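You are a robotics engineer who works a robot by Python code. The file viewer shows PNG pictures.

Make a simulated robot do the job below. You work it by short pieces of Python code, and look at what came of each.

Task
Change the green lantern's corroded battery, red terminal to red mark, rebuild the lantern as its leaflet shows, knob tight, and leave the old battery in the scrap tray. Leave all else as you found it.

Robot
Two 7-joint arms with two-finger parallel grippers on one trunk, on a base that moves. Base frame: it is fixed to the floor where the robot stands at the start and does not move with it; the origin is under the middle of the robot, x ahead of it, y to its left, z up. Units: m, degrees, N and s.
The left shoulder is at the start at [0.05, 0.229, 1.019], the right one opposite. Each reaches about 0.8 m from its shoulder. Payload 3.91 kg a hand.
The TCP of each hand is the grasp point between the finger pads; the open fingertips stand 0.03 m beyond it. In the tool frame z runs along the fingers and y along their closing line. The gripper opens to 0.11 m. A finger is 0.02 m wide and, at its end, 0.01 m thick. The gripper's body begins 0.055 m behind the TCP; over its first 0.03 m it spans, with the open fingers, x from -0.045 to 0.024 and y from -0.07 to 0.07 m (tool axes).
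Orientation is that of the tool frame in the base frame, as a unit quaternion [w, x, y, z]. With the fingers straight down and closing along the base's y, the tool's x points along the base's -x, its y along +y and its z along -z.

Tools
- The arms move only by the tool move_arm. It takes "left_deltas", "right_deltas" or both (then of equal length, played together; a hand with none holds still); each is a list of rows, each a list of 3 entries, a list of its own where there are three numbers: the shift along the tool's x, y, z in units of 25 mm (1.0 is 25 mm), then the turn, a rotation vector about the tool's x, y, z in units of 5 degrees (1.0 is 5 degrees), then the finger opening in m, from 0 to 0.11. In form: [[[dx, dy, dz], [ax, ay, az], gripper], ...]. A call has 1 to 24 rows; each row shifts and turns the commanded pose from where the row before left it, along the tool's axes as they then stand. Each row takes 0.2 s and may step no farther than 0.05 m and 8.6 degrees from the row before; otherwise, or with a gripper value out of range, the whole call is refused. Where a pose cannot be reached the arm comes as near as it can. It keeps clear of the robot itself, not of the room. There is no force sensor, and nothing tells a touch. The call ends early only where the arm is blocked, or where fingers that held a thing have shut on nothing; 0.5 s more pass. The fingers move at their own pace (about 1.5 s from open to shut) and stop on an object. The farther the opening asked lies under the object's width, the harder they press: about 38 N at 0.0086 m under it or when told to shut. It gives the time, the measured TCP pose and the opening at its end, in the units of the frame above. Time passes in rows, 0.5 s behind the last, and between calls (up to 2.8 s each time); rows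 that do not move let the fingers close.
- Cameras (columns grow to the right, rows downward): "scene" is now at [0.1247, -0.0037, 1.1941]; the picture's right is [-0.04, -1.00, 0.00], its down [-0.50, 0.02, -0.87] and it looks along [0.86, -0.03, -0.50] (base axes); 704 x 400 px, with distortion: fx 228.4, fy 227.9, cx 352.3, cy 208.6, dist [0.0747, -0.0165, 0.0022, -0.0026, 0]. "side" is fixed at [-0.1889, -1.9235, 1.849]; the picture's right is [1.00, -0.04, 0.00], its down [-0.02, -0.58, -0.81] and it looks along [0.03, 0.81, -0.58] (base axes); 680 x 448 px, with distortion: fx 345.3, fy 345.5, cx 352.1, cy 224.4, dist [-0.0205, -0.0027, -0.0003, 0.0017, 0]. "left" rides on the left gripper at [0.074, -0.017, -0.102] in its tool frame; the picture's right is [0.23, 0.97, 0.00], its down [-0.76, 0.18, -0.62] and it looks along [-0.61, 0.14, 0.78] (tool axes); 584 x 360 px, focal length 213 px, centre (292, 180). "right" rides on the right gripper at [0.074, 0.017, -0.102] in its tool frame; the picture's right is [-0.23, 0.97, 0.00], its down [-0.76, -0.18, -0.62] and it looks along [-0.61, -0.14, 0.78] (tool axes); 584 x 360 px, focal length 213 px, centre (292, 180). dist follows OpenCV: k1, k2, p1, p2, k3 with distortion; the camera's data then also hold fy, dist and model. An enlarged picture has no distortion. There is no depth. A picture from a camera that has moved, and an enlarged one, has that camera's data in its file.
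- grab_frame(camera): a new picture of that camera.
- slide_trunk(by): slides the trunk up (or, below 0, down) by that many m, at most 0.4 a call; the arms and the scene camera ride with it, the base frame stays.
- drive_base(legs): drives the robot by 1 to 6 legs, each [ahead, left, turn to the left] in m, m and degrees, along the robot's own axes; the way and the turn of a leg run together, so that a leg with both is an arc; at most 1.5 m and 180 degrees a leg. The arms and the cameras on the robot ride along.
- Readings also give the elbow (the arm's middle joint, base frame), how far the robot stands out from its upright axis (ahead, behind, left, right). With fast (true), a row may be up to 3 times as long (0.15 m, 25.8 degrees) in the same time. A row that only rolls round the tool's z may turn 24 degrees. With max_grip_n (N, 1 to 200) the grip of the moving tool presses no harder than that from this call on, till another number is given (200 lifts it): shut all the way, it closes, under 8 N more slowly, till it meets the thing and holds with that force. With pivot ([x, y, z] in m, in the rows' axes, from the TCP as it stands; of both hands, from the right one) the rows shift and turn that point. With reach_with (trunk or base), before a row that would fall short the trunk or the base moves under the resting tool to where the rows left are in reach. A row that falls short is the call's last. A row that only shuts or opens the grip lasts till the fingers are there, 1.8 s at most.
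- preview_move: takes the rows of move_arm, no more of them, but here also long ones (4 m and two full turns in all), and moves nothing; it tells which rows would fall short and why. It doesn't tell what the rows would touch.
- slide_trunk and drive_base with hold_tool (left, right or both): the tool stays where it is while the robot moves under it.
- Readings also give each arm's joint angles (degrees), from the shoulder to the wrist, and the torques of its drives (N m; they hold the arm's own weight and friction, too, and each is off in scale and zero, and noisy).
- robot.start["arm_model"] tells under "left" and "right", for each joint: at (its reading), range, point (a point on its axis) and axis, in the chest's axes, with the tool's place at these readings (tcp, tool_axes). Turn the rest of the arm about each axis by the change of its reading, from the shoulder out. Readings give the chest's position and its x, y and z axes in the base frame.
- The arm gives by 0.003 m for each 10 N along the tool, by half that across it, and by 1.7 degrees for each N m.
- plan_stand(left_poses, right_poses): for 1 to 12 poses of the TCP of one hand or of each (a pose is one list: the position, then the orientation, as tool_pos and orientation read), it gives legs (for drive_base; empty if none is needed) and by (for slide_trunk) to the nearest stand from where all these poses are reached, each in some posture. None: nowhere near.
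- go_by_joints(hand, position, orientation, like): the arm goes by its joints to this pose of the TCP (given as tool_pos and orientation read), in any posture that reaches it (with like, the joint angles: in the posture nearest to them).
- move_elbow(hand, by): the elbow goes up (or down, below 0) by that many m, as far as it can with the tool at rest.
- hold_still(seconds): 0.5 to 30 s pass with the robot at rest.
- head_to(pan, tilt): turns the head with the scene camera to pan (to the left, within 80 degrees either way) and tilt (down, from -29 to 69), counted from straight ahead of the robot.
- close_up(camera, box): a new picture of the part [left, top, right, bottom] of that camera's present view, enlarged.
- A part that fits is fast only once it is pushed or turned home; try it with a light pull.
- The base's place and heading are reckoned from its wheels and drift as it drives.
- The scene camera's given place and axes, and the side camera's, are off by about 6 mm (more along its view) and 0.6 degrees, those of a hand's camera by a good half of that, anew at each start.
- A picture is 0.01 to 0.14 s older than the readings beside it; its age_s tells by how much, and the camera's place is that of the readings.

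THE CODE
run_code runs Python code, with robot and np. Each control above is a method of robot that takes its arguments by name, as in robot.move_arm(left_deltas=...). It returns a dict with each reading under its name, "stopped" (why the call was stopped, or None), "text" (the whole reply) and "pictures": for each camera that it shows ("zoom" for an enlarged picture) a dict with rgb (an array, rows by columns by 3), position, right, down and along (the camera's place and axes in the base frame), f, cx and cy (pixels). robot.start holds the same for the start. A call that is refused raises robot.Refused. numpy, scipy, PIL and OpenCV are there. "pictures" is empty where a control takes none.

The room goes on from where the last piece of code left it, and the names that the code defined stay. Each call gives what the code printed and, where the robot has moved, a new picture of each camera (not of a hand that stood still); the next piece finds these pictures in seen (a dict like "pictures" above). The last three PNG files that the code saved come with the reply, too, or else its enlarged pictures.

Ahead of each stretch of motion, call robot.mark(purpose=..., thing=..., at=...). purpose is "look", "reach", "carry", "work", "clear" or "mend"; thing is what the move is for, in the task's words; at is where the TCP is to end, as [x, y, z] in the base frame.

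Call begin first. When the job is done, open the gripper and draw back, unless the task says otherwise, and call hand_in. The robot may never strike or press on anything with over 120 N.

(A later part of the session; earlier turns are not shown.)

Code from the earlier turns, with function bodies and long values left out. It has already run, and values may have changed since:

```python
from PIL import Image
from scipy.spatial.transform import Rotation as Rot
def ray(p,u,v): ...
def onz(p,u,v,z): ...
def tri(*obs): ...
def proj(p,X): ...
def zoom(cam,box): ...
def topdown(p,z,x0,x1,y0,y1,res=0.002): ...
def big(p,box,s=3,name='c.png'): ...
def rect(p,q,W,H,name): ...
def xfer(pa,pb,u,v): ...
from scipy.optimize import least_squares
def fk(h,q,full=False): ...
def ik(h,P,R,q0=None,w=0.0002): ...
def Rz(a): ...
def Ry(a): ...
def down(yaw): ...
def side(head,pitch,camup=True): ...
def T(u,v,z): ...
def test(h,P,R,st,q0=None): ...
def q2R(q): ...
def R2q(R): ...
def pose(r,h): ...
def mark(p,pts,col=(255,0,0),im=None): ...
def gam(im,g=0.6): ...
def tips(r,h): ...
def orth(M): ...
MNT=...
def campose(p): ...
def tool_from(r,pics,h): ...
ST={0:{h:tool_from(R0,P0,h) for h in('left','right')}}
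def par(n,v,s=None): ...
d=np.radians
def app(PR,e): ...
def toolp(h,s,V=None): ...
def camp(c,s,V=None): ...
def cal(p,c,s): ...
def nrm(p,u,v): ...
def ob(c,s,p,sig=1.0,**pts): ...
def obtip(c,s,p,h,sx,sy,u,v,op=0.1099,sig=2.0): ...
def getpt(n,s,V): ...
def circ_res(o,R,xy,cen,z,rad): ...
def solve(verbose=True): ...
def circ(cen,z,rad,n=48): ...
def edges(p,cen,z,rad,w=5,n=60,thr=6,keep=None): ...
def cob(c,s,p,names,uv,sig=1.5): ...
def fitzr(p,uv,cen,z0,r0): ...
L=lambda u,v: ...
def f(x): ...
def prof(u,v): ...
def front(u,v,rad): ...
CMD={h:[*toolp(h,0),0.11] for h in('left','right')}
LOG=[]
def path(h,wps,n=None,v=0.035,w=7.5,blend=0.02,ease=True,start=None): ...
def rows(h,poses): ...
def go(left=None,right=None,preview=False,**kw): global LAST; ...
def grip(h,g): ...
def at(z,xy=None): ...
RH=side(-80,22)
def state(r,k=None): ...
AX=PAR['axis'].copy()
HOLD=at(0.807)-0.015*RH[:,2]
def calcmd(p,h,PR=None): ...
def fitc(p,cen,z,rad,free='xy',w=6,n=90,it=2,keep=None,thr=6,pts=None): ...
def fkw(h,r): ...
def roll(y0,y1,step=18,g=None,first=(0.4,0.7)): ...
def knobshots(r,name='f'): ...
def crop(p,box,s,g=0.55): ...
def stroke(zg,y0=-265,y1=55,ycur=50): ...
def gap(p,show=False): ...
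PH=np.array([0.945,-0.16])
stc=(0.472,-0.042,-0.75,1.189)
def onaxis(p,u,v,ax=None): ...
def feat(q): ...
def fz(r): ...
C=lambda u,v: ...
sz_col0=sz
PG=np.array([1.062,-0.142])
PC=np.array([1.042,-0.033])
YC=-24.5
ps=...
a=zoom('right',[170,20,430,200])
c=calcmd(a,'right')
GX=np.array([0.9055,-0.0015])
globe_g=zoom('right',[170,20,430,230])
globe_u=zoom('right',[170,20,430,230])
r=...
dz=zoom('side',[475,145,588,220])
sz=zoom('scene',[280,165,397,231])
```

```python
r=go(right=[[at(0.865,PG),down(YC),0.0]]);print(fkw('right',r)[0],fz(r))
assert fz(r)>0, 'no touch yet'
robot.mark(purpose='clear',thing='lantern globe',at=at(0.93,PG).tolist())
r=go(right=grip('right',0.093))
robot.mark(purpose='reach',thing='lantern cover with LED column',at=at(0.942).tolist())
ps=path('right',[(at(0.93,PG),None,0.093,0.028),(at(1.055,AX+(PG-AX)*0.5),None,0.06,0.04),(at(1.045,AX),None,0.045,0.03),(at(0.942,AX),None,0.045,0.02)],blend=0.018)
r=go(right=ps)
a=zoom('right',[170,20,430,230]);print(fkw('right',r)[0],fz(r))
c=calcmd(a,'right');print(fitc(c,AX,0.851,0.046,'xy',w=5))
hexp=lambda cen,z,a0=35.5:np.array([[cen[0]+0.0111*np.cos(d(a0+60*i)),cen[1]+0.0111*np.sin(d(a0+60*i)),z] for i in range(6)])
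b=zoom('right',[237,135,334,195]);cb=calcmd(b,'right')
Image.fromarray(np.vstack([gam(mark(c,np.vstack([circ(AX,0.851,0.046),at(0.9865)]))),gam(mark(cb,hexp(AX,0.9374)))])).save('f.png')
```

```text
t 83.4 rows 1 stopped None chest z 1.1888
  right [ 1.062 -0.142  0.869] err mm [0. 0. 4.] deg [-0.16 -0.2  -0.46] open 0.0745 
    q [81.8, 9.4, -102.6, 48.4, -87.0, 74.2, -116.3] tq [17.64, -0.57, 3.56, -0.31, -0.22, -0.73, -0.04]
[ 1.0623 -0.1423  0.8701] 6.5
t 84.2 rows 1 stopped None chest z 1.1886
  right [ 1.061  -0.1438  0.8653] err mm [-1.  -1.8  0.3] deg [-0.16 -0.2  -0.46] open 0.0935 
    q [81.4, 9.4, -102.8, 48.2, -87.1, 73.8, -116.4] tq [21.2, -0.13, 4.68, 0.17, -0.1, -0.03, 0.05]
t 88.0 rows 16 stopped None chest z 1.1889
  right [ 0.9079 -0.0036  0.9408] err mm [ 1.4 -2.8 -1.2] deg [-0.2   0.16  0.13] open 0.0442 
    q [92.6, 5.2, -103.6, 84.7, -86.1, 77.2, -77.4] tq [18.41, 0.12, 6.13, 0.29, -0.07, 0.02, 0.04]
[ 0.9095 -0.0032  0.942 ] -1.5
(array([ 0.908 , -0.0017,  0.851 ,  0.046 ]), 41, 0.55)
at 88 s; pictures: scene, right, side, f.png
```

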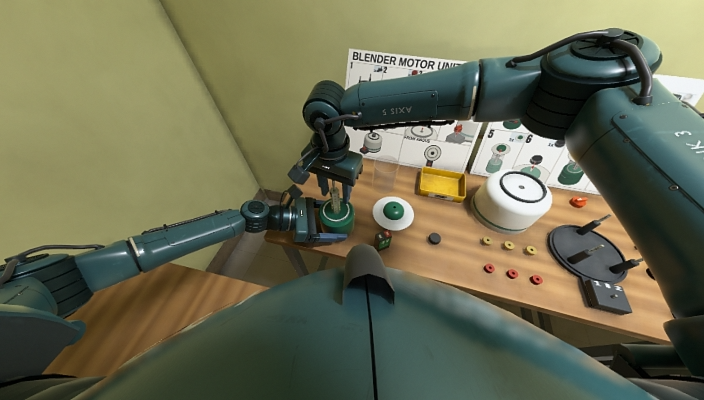

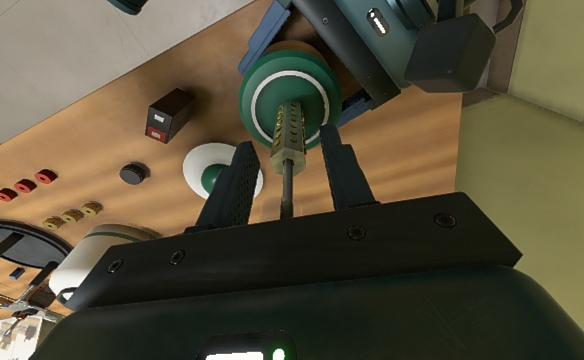

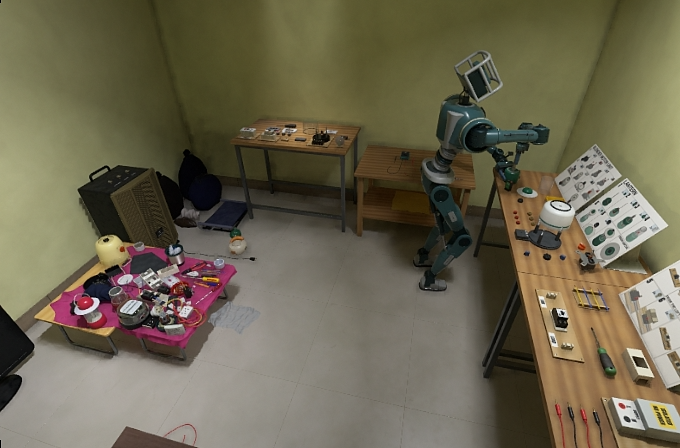

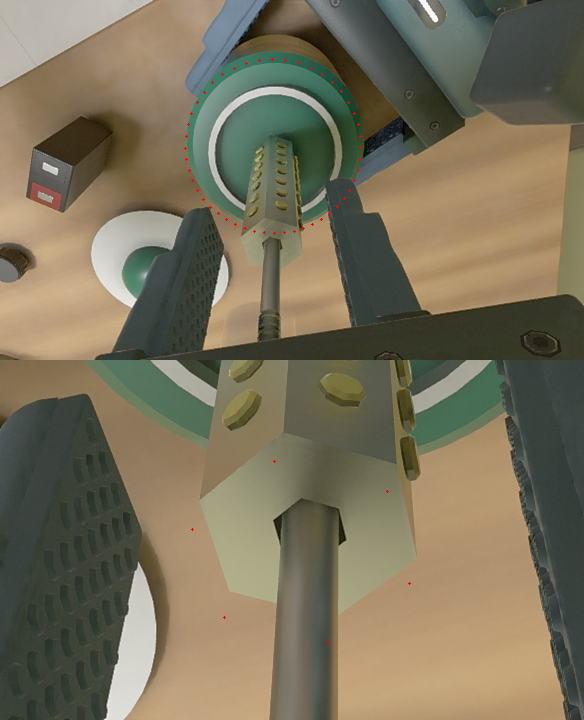

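```python
def fithex(c,uv,cen,z,a0=35.5,freez=True):
    uv=np.array(uv,float);pp=proj(c,hexp(cen,z,a0));pp=pp-pp.mean(0)+ (uv.max(0)+uv.min(0))/2
    ix=[np.linalg.norm(pp-a,axis=1).argmin() for a in uv]
    s=least_squares(lambda x:np.r_[(proj(c,hexp(x[:2],x[2],x[3]*1000)[ix])-uv).ravel(),(x[2]-z)/(0.003 if freez else 1e-5)],[*cen,z,a0/1000],x_scale=1e-3)
    return s.x*[1,1,1,1000],np.round(s.fun,1)
x,e=fithex(cb,[(286,72),(396,103),(416,195),(229,232),(201,140)],AX,0.9376,freez=False);print(x,e)
CX=x[:2].copy()
r=go(right=[[at(0.942,CX),down(YC),0.032],[at(0.942,CX),down(YC),0.0]],max_grip_n=25)
print(fkw('right',r)[0],fz(r))
cov_g=zoom('right',[170,20,430,230]);cov_gb=zoom('right',[237,135,334,195]);cov_gl=zoom('left',[130,0,454,200]);CG=list(CMD['right'])
Image.fromarray(np.vstack([gam(cov_g['rgb']),gam(mark(calcmd(cov_gb,'right'),hexp(CX,0.9376)))])).save('f.png')
```

```text
[ 0.9044  0.0019  0.9376 34.695 ] [-2.6 -1.4  2.2 -0.4  2.7  3.2  0.2 -0.5 -2.4 -0.1 -0.1]
t 89.4 rows 2 stopped None chest z 1.1889
  right [0.9062 0.0019 0.9422] err mm [1.8 0.  0.2] deg [-0.2   0.16  0.13] open 0.0196 
    q [92.6, 4.7, -103.4, 84.6, -86.1, 77.3, -77.1] tq [17.52, 0.07, 6.26, -0.15, -0.1, -0.05, 0.03]
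[0.9077 0.0006 0.943 ] 0.7
at 89 s; pictures: scene, right, side, f.png
```

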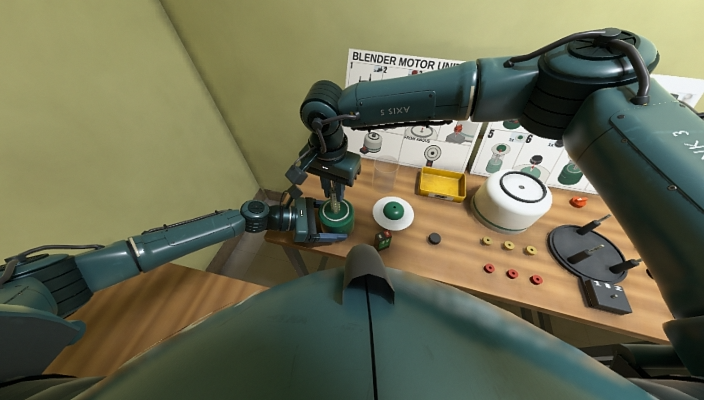

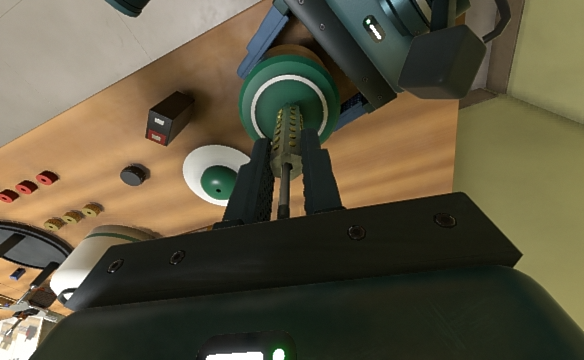

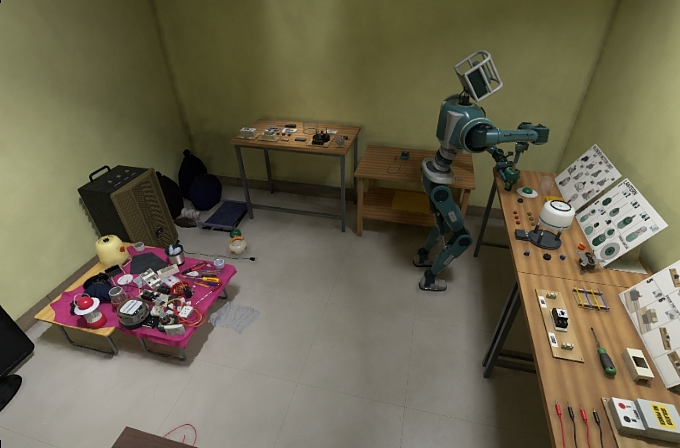

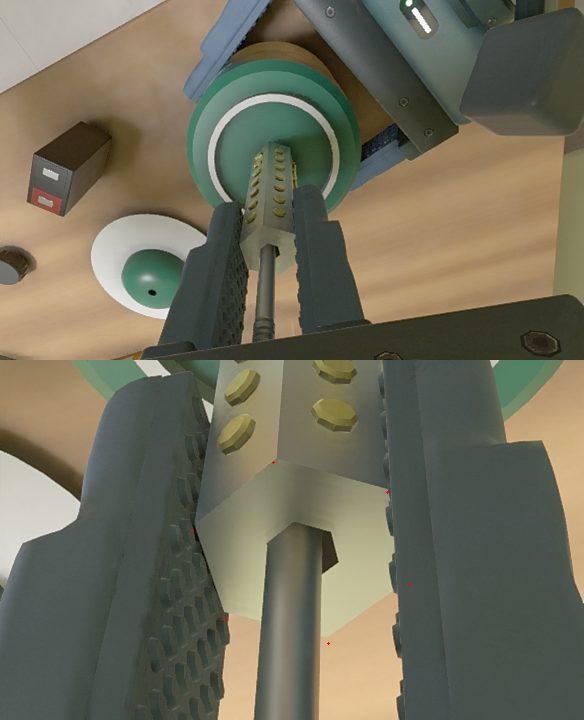

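```python
robot.mark(purpose='carry',thing='lantern cover with LED column',at=at(0.90,PC).tolist())
CX2=np.array([0.9045,0.0005])
r=go(right=path('right',[(at(0.96,CX2),None,None,0.008),(at(1.122,CX2),None,None,0.018)],blend=0.01))
print(fkw('right',r)[0],fz(r));k=state(r)
cov_u=zoom('right',[170,20,430,230]);lz=zoom('left',[130,0,454,200]);sz=zoom('scene',[270,140,410,250]);dz=zoom('side',[465,125,578,200])
cov_us,cov_ud,cov_ur=sz,dz,r
Image.fromarray(np.hstack([gam(cov_u['rgb']),gam(lz['rgb'])])).save('f.png');Image.fromarray(crop(sz,(150,0,500,397),2.5,0.7)).save('f2.png');Image.fromarray(crop(dz,(150,0,500,420),2.2)).save('f3.png')
```

```text
t 92.4 rows 13 stopped None chest z 1.1889
  right [ 0.9068 -0.0006  1.1236] err mm [ 2.3 -1.1  1.6] deg [-0.2   0.16  0.13] open 0.0195 
    q [108.0, 5.2, -90.1, 80.7, -72.6, 94.6, -80.0] tq [18.13, 0.48, 6.08, -0.94, -0.03, 0.07, 0.07]
[ 0.908  -0.0003  1.1236] -2.0
at 92 s; pictures: scene, right, side, f.png, f2.png, f3.png
```

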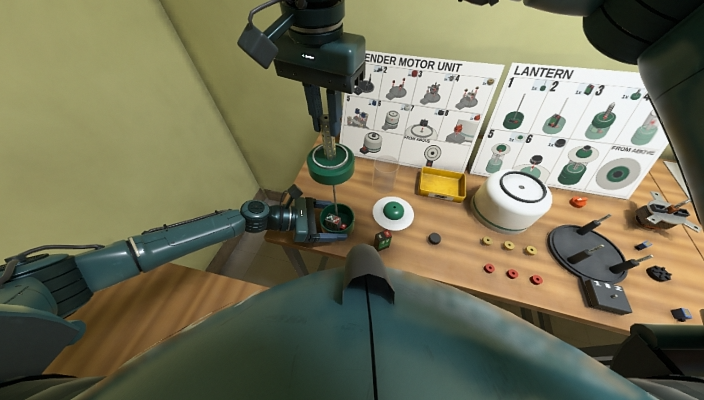

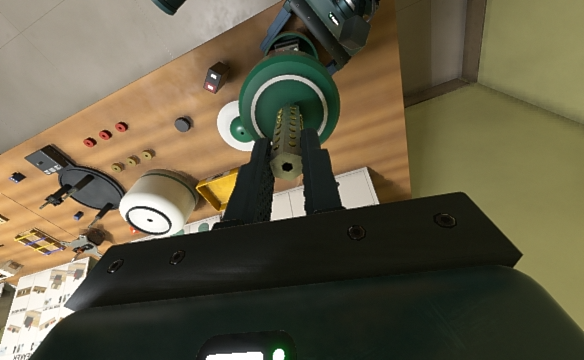

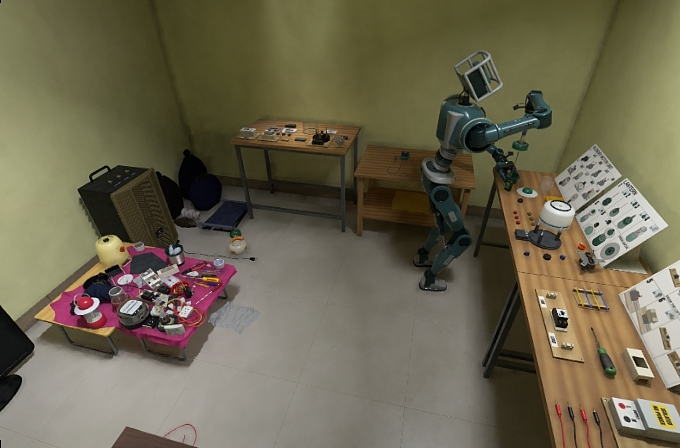

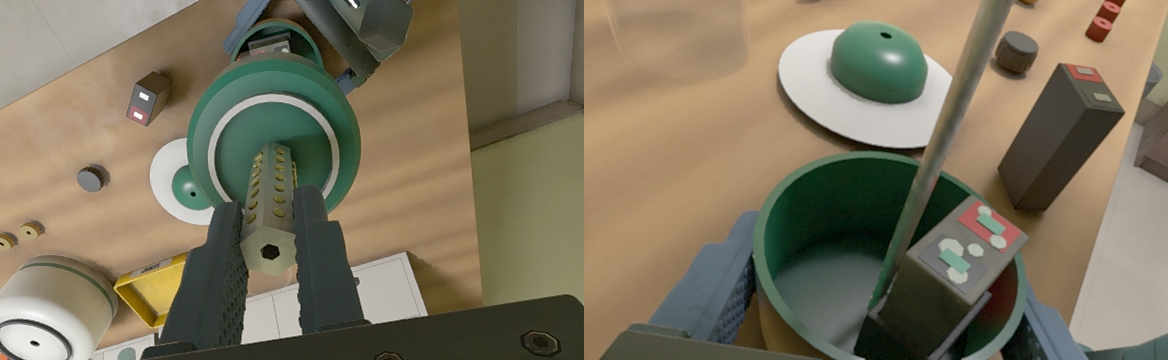

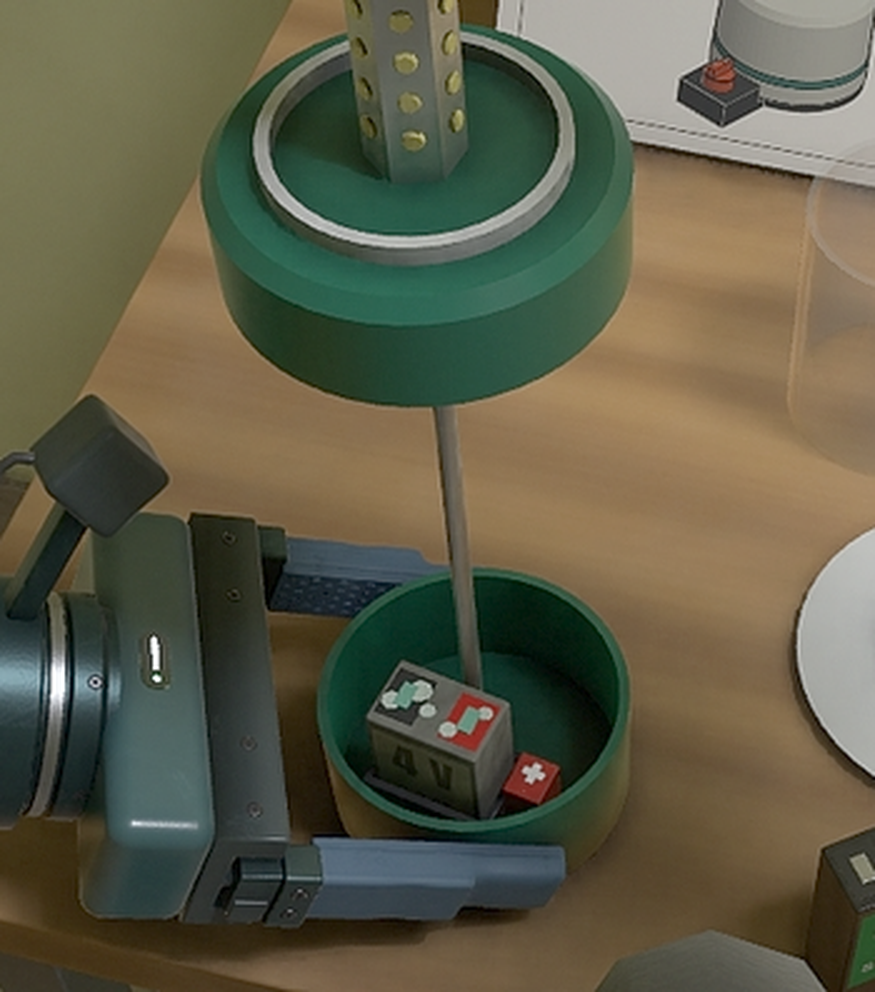

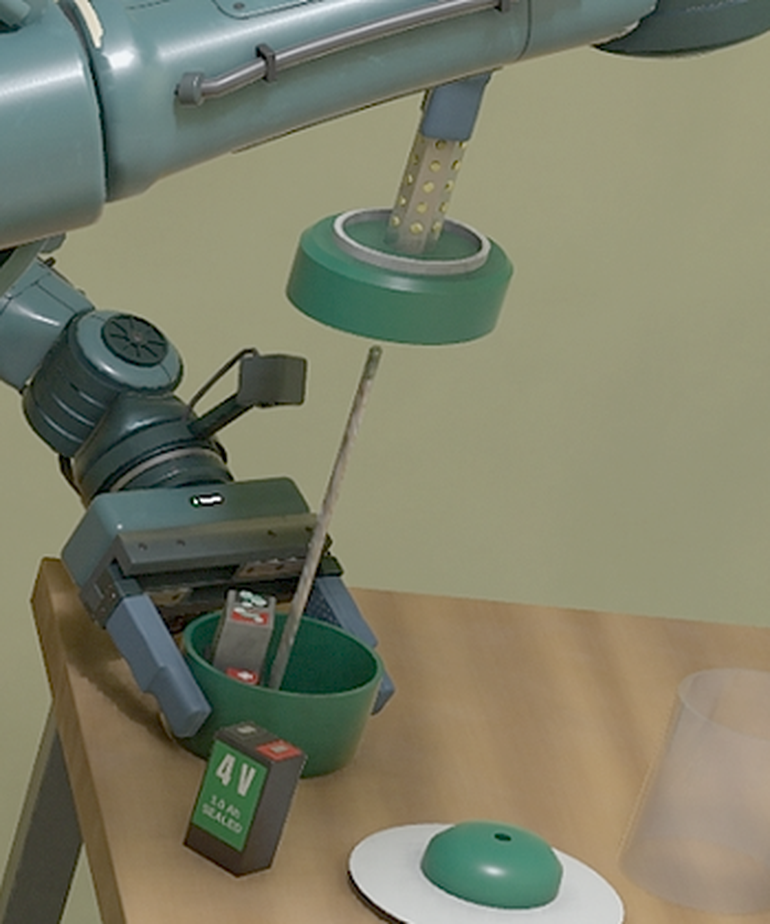

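```python
cs=cal(sz,'scene',k);cl=cal(lz,'left',k);cd=cal(dz,'side',k)
print('cup rim',fitc(cs,AX,0.828,0.046,'yzr',w=5),fitc(cl,AX,0.828,0.046,'xyz',w=8),fitc(cd,AX,0.828,0.046,'z',w=3))
print('skirt',fitc(cs,AX,1.008,0.046,'yz',w=6,keep=lambda u,v:v>120),'ring',fitc(cs,AX,1.041,0.033,'yzr',w=3))
print('ring seated',fitc(cal(sz_col0,'scene',k),AX,0.86,0.033,'yzr',w=3))
r=go(right=path('right',[(at(1.115,CX2+(PC-CX2)*0.85),None,None,0.03),(at(0.97,PC),None,None,0.035),(at(0.895,PC),None,None,0.017)],blend=0.018))
print(fkw('right',r)[0],fz(r));k=state(r)
sz=zoom('scene',[290,190,407,256]);lz=zoom('left',[215,50,458,200]);dz=zoom('side',[475,145,588,220]);rz=zoom('right',[170,20,430,230])
Image.fromarray(crop(sz,(100,50,660,397),2.4,0.7)).save('f.png');Image.fromarray(crop(lz,(0,0,584,360),2.2,0.6)).save('f2.png');Image.fromarray(crop(dz,(100,80,500,330),3.2)).save('f3.png')
```

```text
cup rim (array([ 0.9065, -0.0005,  0.8299,  0.0442]), 74, 0.45) (array([ 0.9065, -0.0003,  0.8265,  0.046 ]), 62, 0.29) (array([ 0.9065, -0.0008,  0.8286,  0.046 ]), 74, 0.91)
skirt (array([ 0.9065, -0.0005,  1.0077,  0.046 ]), 35, 0.12) ring (array([ 0.9065, -0.0004,  1.0415,  0.0334]), 83, 0.14)
ring seated (array([ 0.9065, -0.0008,  0.8607,  0.0333]), 84, 0.19)
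t 95.4 rows 14 stopped None chest z 1.189
  right [ 1.0444 -0.034   0.8962] err mm [ 2.4 -1.   1.2] deg [-0.2   0.16  0.13] open 0.0195 
    q [83.0, -5.5, -101.0, 39.9, -86.7, 78.1, -110.5] tq [18.58, -1.0, 3.91, -0.25, -0.12, -0.34, -0.06]
[ 1.0457 -0.0334  0.8968] 4.1
at 95 s; pictures: scene, right, side, f.png, f2.png, f3.png
```

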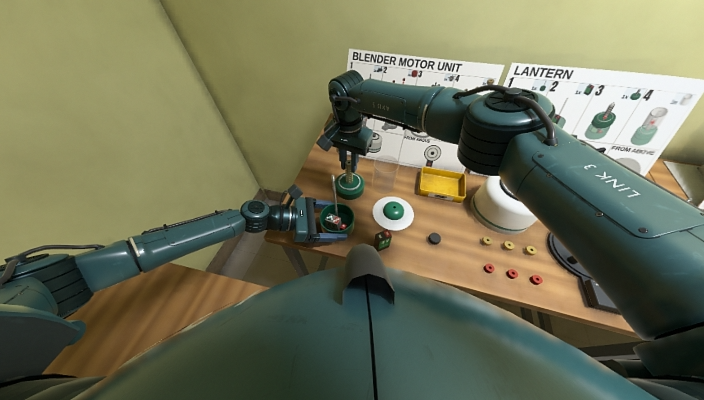

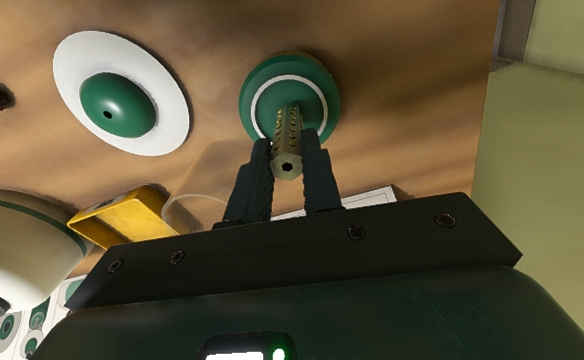

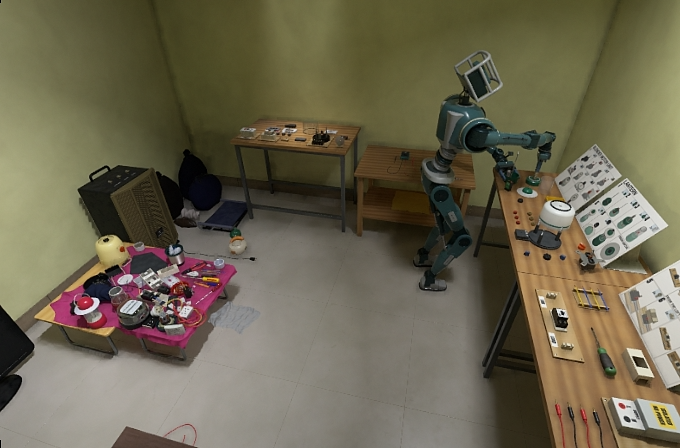

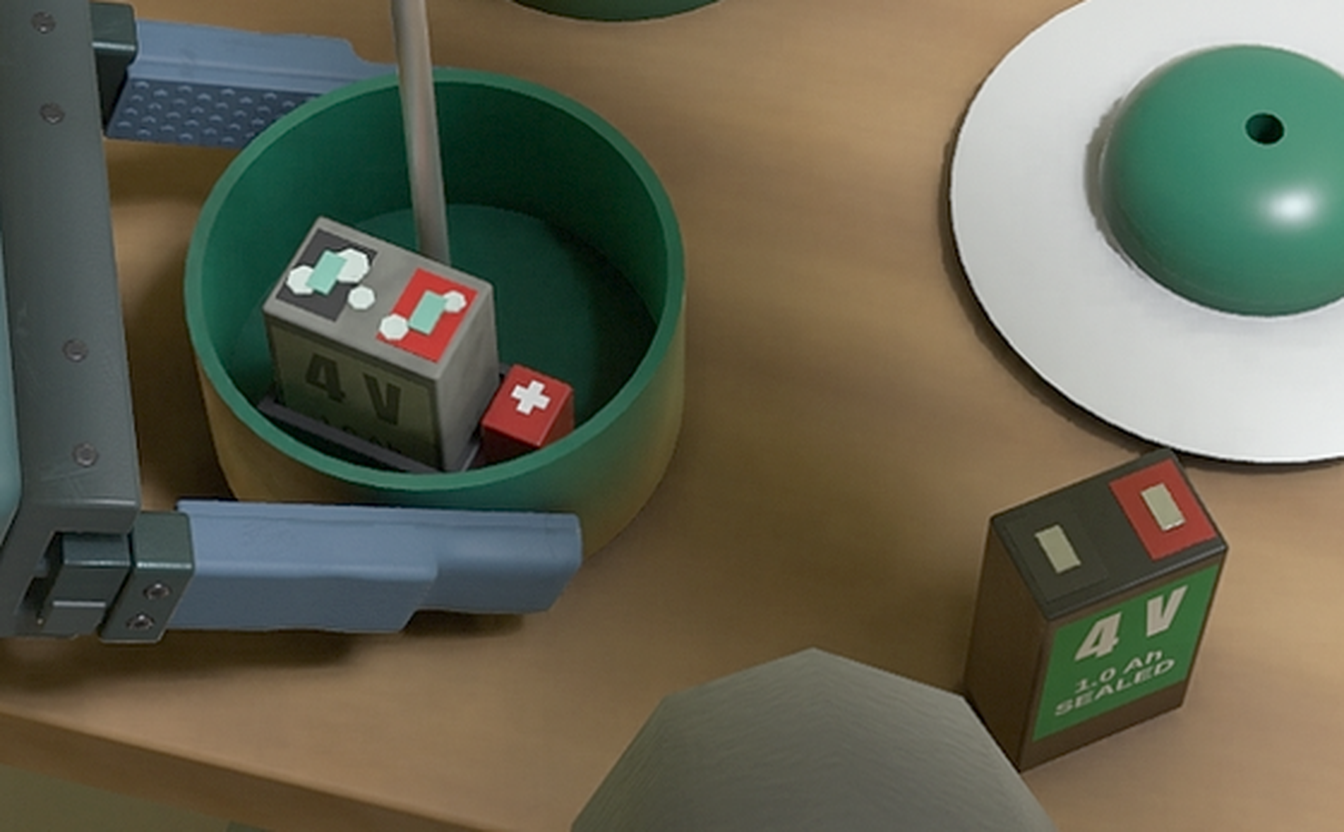

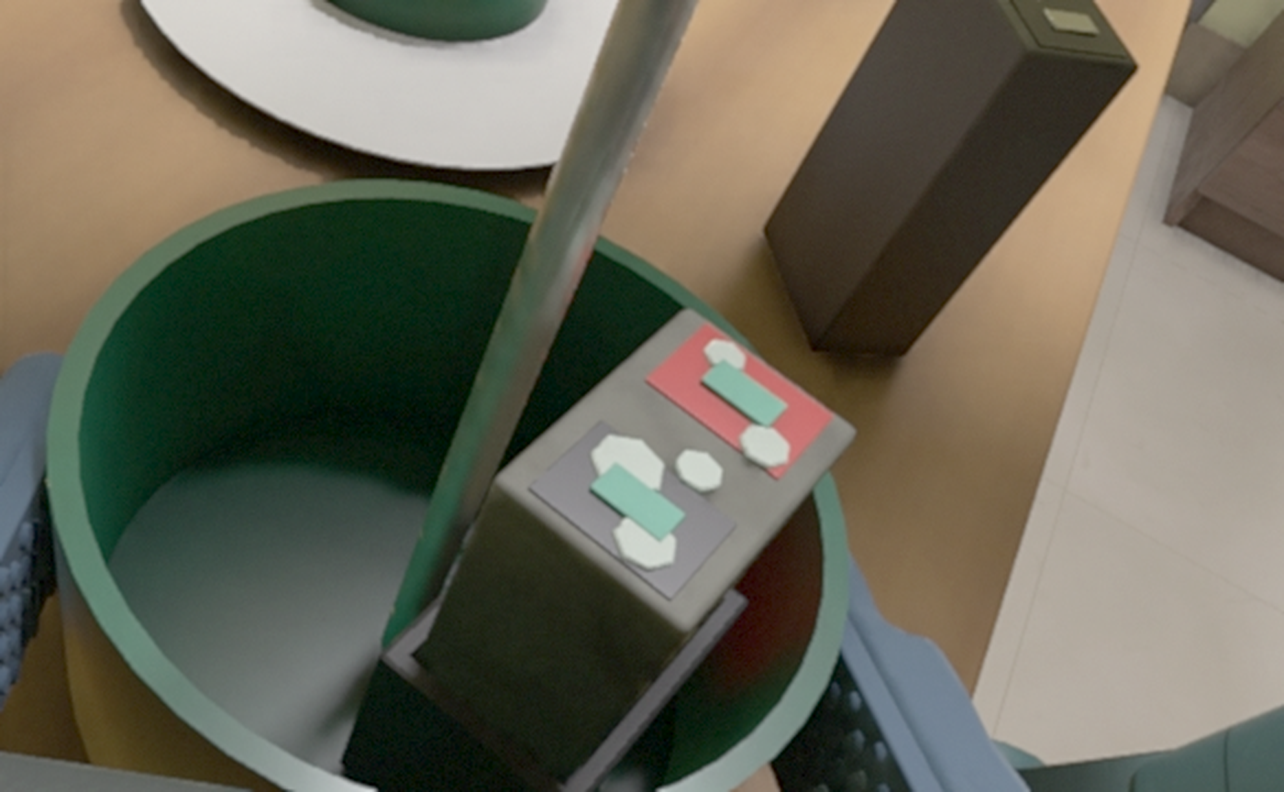

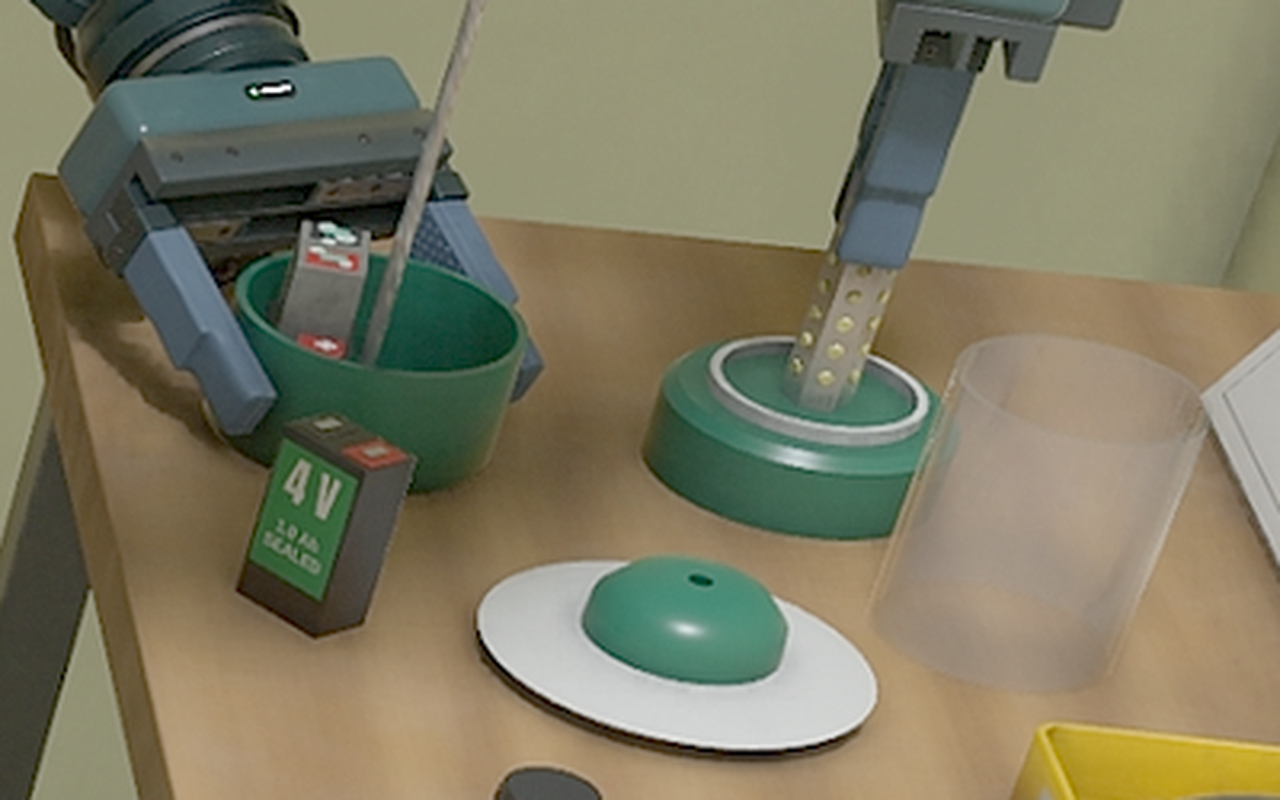

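```python
# left hand rests: average its readings
LP=np.mean([c+e for h,t,c,e,er,m in LOG if h=='left' and t>15],0);LR=Rot.from_rotvec(d(np.mean([er for h,t,c,e,er,m in LOG if h=='left' and t>15],0))).as_matrix()@RH
print(LP,HOLD)
ST[k]['left']=(LP,LR);kb=k;sz_b0,lz_b0,dz_b0=sz,lz,dz
cs=cal(sz,'scene',k);cl=cal(lz,'left',k)
Cs=lambda u,v:(cs,100+u/2.4,50+v/2.4);Cl=lambda u,v:(cl,u/2.2,v/2.2)
B={}
for n,a,b in(('FL',(321,214),(495,480)),('FR',(494,282),(686,307)),('NR',(440,381),(857,433)),('NL',(261,311),(686,634)),('grey',(327,272),(637,502)),('red',(428,312),(744,394)),('r1',(417,269),(705,323)),('r2',(476,292),(835,417)),('r3',(437,362),(779,477)),('r4',(377,337),(645,381))):
    X,e=tri(Cs(*a),Cl(*b));B[n]=X;print(n,X,e)
def rectinfo(FL,FR,NR,NL):
    c=(FL+FR+NR+NL)/4;lv=(FL+NL-FR-NR)/2;fv=(FL+FR-NL-NR)/2
    print('centre',c,'len',np.linalg.norm(lv).round(4),'thick',np.linalg.norm(fv).round(4),'heading',(np.degrees(np.arctan2(lv[1],lv[0]))-90).round(1),np.degrees(np.arctan2(fv[1],fv[0])).round(1));return c
BO=rectinfo(*[B[n] for n in('FL','FR','NR','NL')]);print(BO[:2]-AX,np.linalg.norm(BO[:2]-AX),np.degrees(np.arctan2(*(AX-BO[:2])[::-1])))
BN=rectinfo(*[onz(*Cs(*a),0.8432) for a in((990,519),(1170,448),(1229,547),(1048,621))])
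print('new NL top',tri(Cs(1048,621),Cl(1138,66)),'bottom',tri(Cs(1021,773),Cl(902,356)))
for z in(0.805,0.81,0.815): 
    print(z,[Rz(28)@(onz(*a,z)-BO) for a in(Cs(257,408),Cl(382,657),Cl(748,602),Cl(411,655),Cs(531,397))])
```

```text
[0.9045 0.0123 0.8116] [0.904  0.0129 0.8126]
FL [0.9059 0.0188 0.8461] [0.0005, 0.0005]
FR [ 0.8913 -0.0125  0.8459] [0.0003, 0.0003]
NR [ 0.8714 -0.0034  0.8455] [0.0003, 0.0003]
NL [0.8861 0.0282 0.8457] [0.0002, 0.0002]
grey [0.893  0.0169 0.8472] [0.0003, 0.0003]
red [ 0.8844 -0.0011  0.8473] [0.0003, 0.0003]
r1 [ 0.8906 -0.      0.8534] [0.0009, 0.0009]
r2 [ 0.8798 -0.0056  0.8509] [0.0071, 0.0071]
r3 [ 0.8774 -0.0015  0.8398] [0.0018, 0.0018]
r4 [0.8889 0.0045 0.8435] [0.0068, 0.0068]
centre [0.8887 0.0078 0.8458] len 0.0347 thick 0.0219 heading -24.9 -25.0
[-0.0178  0.0086] 0.019769905920261312 -25.81043238901705
centre [ 0.8419 -0.117   0.8432] len 0.0344 thick 0.0209 heading 23.0 22.9
new NL top (array([ 0.8266, -0.1058,  0.8421]), [0.0005, 0.0005]) bottom (array([ 0.827 , -0.1066,  0.7805]), [0.0001, 0.0001])
0.805 [array([-0.0101,  0.0234, -0.0408]), array([ 0.0147,  0.0159, -0.0408]), array([-0.0128, -0.0293, -0.0408]), array([ 0.0125,  0.0129, -0.0408]), array([ 0.0154, -0.0208, -0.0408])]
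0.81 [array([-0.0124,  0.0214, -0.0358]), array([ 0.0134,  0.0187, -0.0358]), array([-0.0129, -0.0246, -0.0358]), array([ 0.0113,  0.0159, -0.0358]), array([ 0.0128, -0.0224, -0.0358])]
0.815 [array([-0.0147,  0.0194, -0.0308]), array([ 0.012 ,  0.0216, -0.0308]), array([-0.0131, -0.0198, -0.0308]), array([ 0.01  ,  0.0188, -0.0308]), array([ 0.0103, -0.0239, -0.0308])]
at 95 s; pictures: none, as the robot has not moved
```

```python
from scipy.spatial import cKDTree
def box(lo,hi,st=0.004):
    g=[np.linspace(a,b,max(2,int((b-a)/st)+1)) for a,b in zip(lo,hi)];P=np.stack(np.meshgrid(*g,indexing='ij'),-1).reshape(-1,3)
    return P[np.any(np.isclose(P,lo)|np.isclose(P,hi),axis=1)]
def hand(h,P,R,op):
    parts=[box([-.024,-.07,-.115],[.024,.07,-.055]),box([-.045,-.035,-.115],[-.024,.035,-.06]),box([-.04,-.04,-.24],[.04,.04,-.115],.006)]
    for s in(-1,1):
        for z0,z1,t,w in((0.005,0.03,0.011,.01),(-0.042,0.005,0.016,.01),(-0.055,-0.04,0.018,.012)):
            b=box([-w,op/2,z0],[w,op/2+t,z1],.002);b[:,1]*=s;parts.append(b)
    m,Rm=MNT[h];parts.append(box([-.018,-.018,-.036],[.018,.018,0.003])@Rm.T+m)
    e=m-Rm[:,2]*0.02
    for t in np.linspace(0,1,8): parts.append(box([-.008]*3,[.008]*3,.008)+e*t+(1-t)*np.array([0.02,0,-0.135]))
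    return np.vstack(parts)@R.T+P
def dist(a,b): return round(float(cKDTree(a).query(b)[0].min()),4)
ROD=np.vstack([circ(AX,z,0.003,8) for z in np.arange(0.79,0.988,0.002)]);CUP=np.vstack([circ(AX,z,rr,150) for z in(0.827,0.82) for rr in(0.043,0.046)])
for tilt in(28,32):
    RB=side(-25,90-tilt,False)
    # fingertip centre: 3 mm ahead of the battery's centre, lower corner 3 mm over the rim
    tipc=np.r_[BO[:2]+0.003*np.array([np.cos(d(-25)),np.sin(d(-25))]),0.8295+0.01*np.sin(d(tilt))];TB=tipc-0.03*RB[:,2]
    HRt=hand('right',TB,RB,0.05);print('tilt',tilt,TB,'rod',dist(HRt,ROD),'cup',dist(HRt,CUP),test('right',TB,RB,stc,[92,5,-103,85,-86,77,-77]))
    for hdg in(-80,-95,-105,-115,-125):
        Rl=side(hdg,22);Pl=at(0.807)-0.015*Rl[:,2];HL=hand('left',Pl,Rl,0.09)
        print('  ',hdg,min(dist(HRt+[0,0,dz_],HL) for dz_ in(0,.02,.04)),'cover',dist(hand('left',Pl,Rl,0.11),np.vstack([circ([1.044,-0.034],z,0.046) for z in(.79,.8,.81)])),test('left',Pl,Rl,stc,[38,43,-74,88,135,-29,85]))
s_=zoom('scene',[235,165,392,255]);Image.fromarray(gam(mark(cal(s_,'scene',k),hand('left',LP,LR,0.09)[::7]))).save('f.png')
```

```text
tilt 28 [0.8786 0.0125 0.8607] rod 0.0165 cup 0.0027 ([82, -5, -112, 91, -122, 86, -51], np.float64(0.0), np.float64(0.0), 'elb', array([ 0.35, -0.18, -0.05]))
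   -80 0.0007 cover 0.0287 ([28, 40, -60, 89, 119, -36, 95], np.float64(0.0), np.float64(0.0), 'elb', array([ 0.18,  0.42, -0.21]))
   -95 0.0038 cover 0.028 ([34, 35, -59, 77, 122, -56, 86], np.float64(0.0), np.float64(0.0), 'elb', array([ 0.21,  0.39, -0.21]))
   -105 0.0086 cover 0.0248 ([39, 30, -62, 68, 124, -67, 80], np.float64(0.0), np.float64(0.0), 'elb', array([ 0.23,  0.37, -0.21]))
   -115 0.0146 cover 0.0218 ([44, 25, -63, 58, 123, -79, 75], np.float64(0.0), np.float64(0.0), 'elb', array([ 0.26,  0.34, -0.2 ]))
   -125 0.0115 cover 0.0144 ([50, 18, -69, 45, 125, -89, 67], np.float64(0.0), np.float64(0.0), 'elb', array([ 0.29,  0.31, -0.19]))
tilt 32 [0.877  0.0132 0.8602] rod 0.0231 cup 0.0026 ([82, -7, -114, 92, -125, 88, -48], np.float64(0.0), np.float64(0.0), 'elb', array([ 0.35, -0.17, -0.05]))
   -80 0.0011 cover 0.0287 ([28, 40, -60, 89, 119, -36, 95], np.float64(0.0), np.float64(0.0), 'elb', array([ 0.18,  0.42, -0.21]))
   -95 0.003 cover 0.028 ([34, 35, -59, 77, 122, -56, 86], np.float64(0.0), np.float64(0.0), 'elb', array([ 0.21,  0.39, -0.21]))
   -105 0.008 cover 0.0248 ([39, 30, -62, 68, 124, -67, 80], np.float64(0.0), np.float64(0.0), 'elb', array([ 0.23,  0.37, -0.21]))
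   -115 0.0146 cover 0.0218 ([44, 25, -63, 58, 123, -79, 75], np.float64(0.0), np.float64(0.0), 'elb', array([ 0.26,  0.34, -0.2 ]))
   -125 0.0112 cover 0.0144 ([50, 18, -69, 45, 125, -89, 67], np.float64(0.0), np.float64(0.0), 'elb', array([ 0.29,  0.31, -0.19]))
at 95 s; pictures: f.png
```

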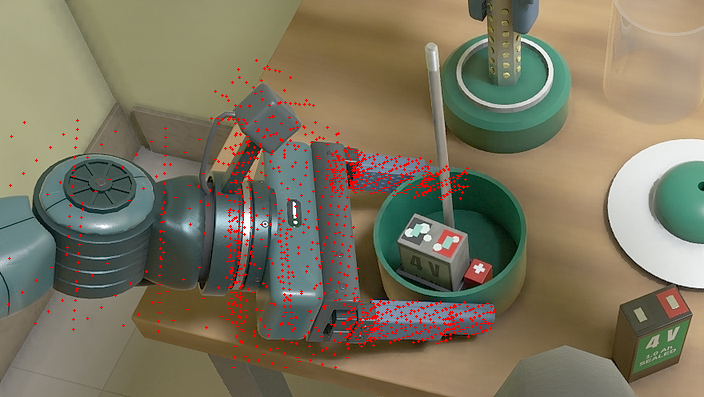

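```python
TILT=28
def battpose(cxy,ztop,hdg):
    R=side(hdg,90-TILT,False)
    tipc=np.r_[np.array(cxy)+0.003*np.array([np.cos(d(hdg)),np.sin(d(hdg))]),ztop-0.0160+0.01*np.sin(d(TILT))];return tipc-0.03*R[:,2],R
TB,RB=battpose(BO[:2],0.846,-25)
def holdpose(hdg,back=0.017,z=0.8075):
    R=side(hdg,22);return at(z)-back*R[:,2],R
H2,RH2=holdpose(-115)
print(dist(hand('right',TB,RB,0.05),hand('left',H2,RH2,0.09)))
pl=[[*holdpose(-98),0.11],[H2,RH2,0.11],[H2,RH2,0.0],[H2,RH2,0.0],[H2,RH2,0.0]]
pr=[[at(1.06,PC),down(YC),0.05],[TB+[-0.02,-0.02,0.19],RB,0.05],[TB+[0,0,0.07],RB,0.05],[TB+[0,0,0.03],RB,0.05],[TB,RB,0.05]]
go(pl,pr,preview=True)
go(None,pr,preview=True)
```

```text
0.0155
5 rows: every row is in reach
5 rows: every row is in reach
at 95 s; pictures: scene, side
```

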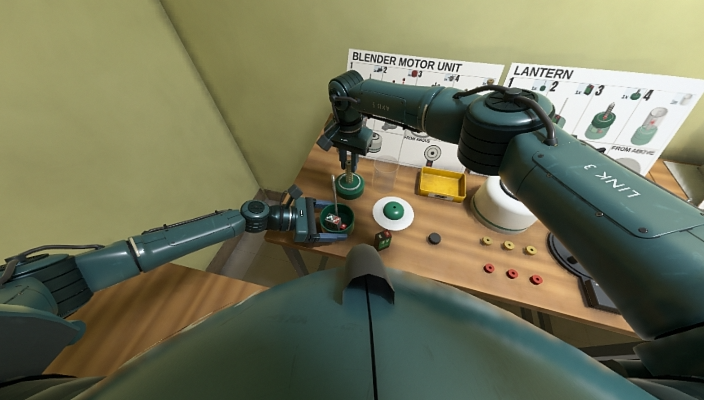

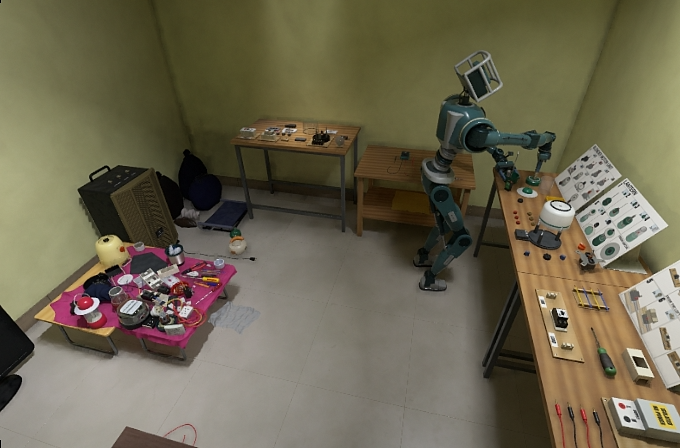

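```python
CMD['left'][0]=CMD['left'][0]+(LP-HOLD)*[1,1,0.7]
st_r=[CMD['right'][0],CMD['right'][1],0.045]
PRE=TB-0.035*RB[:,2]
pr=path('right',[(at(0.96,PC),None,0.05,0.028),(at(1.07,PC+[-0.05,0.0]),None,None,0.04),(np.array([0.86,0.0,1.06]),side(-25,72,False),None,0.038),(TB-0.10*RB[:,2],RB,None,0.035),(PRE,RB,0.052,0.02)],blend=0.022,start=st_r)
s=np.r_[0,0,0,(1-np.cos(np.linspace(0,np.pi,10)[1:]))/2]
L0=CMD['left'][0].copy();o0=L0-holdpose(-80)[0]
pl=[[holdpose(-80-35*a)[0]+o0*(1-a),holdpose(-80-35*a)[1],0.11] for a in s]
pl+= [pl[-1]]*2+[[H2,RH2,0.0]]*(len(pr)-len(pl)-2)
COL=np.vstack([circ([1.044,-0.034],z,0.011,12) for z in np.arange(.81,.892,.004)])
print(len(pr),len(pl))
ok=True
for a,b in zip(pr,pl):
    Hr=hand('right',*a);dd=(dist(Hr,ROD),dist(Hr,hand('left',b[0],b[1],0.11)),dist(Hr,COL));print(a[0],dd);ok&=min(dd)>0.009
assert ok
robot.mark(purpose='clear',thing='lantern cover',at=at(0.96,PC).tolist())
r=go(grip('left',0.11),grip('right',0.045),max_grip_n=200)
robot.mark(purpose='reach',thing='corroded battery (left hand shifts its hold on the lantern base to make room)',at=TB.tolist())
r=go(pl,pr);print(fkw('right',r)[0]);k=state(r)
sz=zoom('scene',[270,170,410,256]);lz=zoom('left',[190,20,514,220]);dz=zoom('side',[465,135,578,210]);rz=zoom('right',[170,60,430,230])
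Image.fromarray(crop(sz,(0,0,704,397),1.5,0.7)).save('f.png');Image.fromarray(np.hstack([gam(lz['rgb']),gam(rz['rgb'])])).save('f2.png');Image.fromarray(crop(dz,(50,0,600,400),2)).save('f3.png')
```

```text
17 17
[ 1.042  -0.033   0.9114] (0.0526, 0.0857, 0.0121)
[ 1.0414 -0.033   0.939 ] (0.0661, 0.1032, 0.023)
[ 1.0358 -0.033   0.9691] (0.085, 0.1243, 0.0504)
[ 1.0223 -0.033   1.0032] (0.106, 0.1248, 0.0837)
[ 1.0058 -0.0328  1.0376] (0.0942, 0.1216, 0.1188)
[ 0.984  -0.0302  1.0618] (0.0861, 0.1177, 0.1462)
[ 0.9521 -0.023   1.0666] (0.0683, 0.1048, 0.161)
[ 0.9168 -0.0142  1.0642] (0.05, 0.0912, 0.1761)
[ 0.8829 -0.0052  1.0597] (0.0466, 0.0907, 0.1935)
[0.8602 0.0039 1.0439] (0.0404, 0.0879, 0.1997)
[0.8504 0.0131 1.015 ] (0.0361, 0.0765, 0.1925)
[0.8436 0.0222 0.9835] (0.046, 0.0654, 0.1866)
[0.84   0.0287 0.9548] (0.0525, 0.0601, 0.1829)
[0.8442 0.0284 0.9336] (0.0493, 0.0505, 0.175)
[0.8521 0.0248 0.9161] (0.042, 0.0351, 0.1649)
[0.8604 0.021  0.899 ] (0.0351, 0.0234, 0.1557)
[0.8637 0.0194 0.8921] (0.0327, 0.0209, 0.1521)
t 96.2 rows 1 stopped None chest z 1.1889
  left [0.9043 0.012  0.8115] err mm [-0.2 -0.3 -0.4] deg [-0.02  0.05 -0.05] open 0.1099 
    q [38.3, 42.8, -74.5, 88.5, 135.0, -29.4, 85.6] tq [10.78, 2.52, 3.55, 3.32, 0.61, -0.09, -0.07]
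  right [ 1.0432 -0.0327  0.8928] err mm [ 1.2  0.3 -2.2] deg [-0.2   0.16  0.13] open 0.0445 
    q [82.8, -5.3, -101.1, 40.5, -86.8, 77.9, -110.1] tq [21.21, -0.31, 4.37, 0.01, -0.05, 0.02, 0.04]
t 100.2 rows 17 stopped None chest z 1.1886
  left [0.9123 0.0144 0.8141] err mm [-0.8  0.9  0.2] deg [ 0.1   0.05 -0.17] open 0.0913 
    q [50.2, 27.0, -75.9, 57.7, 133.9, -75.2, 71.3] tq [14.16, 1.0, 3.09, 2.27, 1.2, -0.21, -0.03]
  right [0.8643 0.0191 0.8942] err mm [ 0.6 -0.3  2.1] deg [ 0.15 -0.13 -0.07] open 0.0503 
    q [96.0, -10.4, -118.7, 95.3, -108.6, 78.6, -44.3] tq [15.54, 0.08, 5.53, 0.17, -0.32, 0.45, 0.03]
[0.8654 0.0187 0.8938]
at 100 s; pictures: scene, right, left, side, f.png, f2.png, f3.png
```

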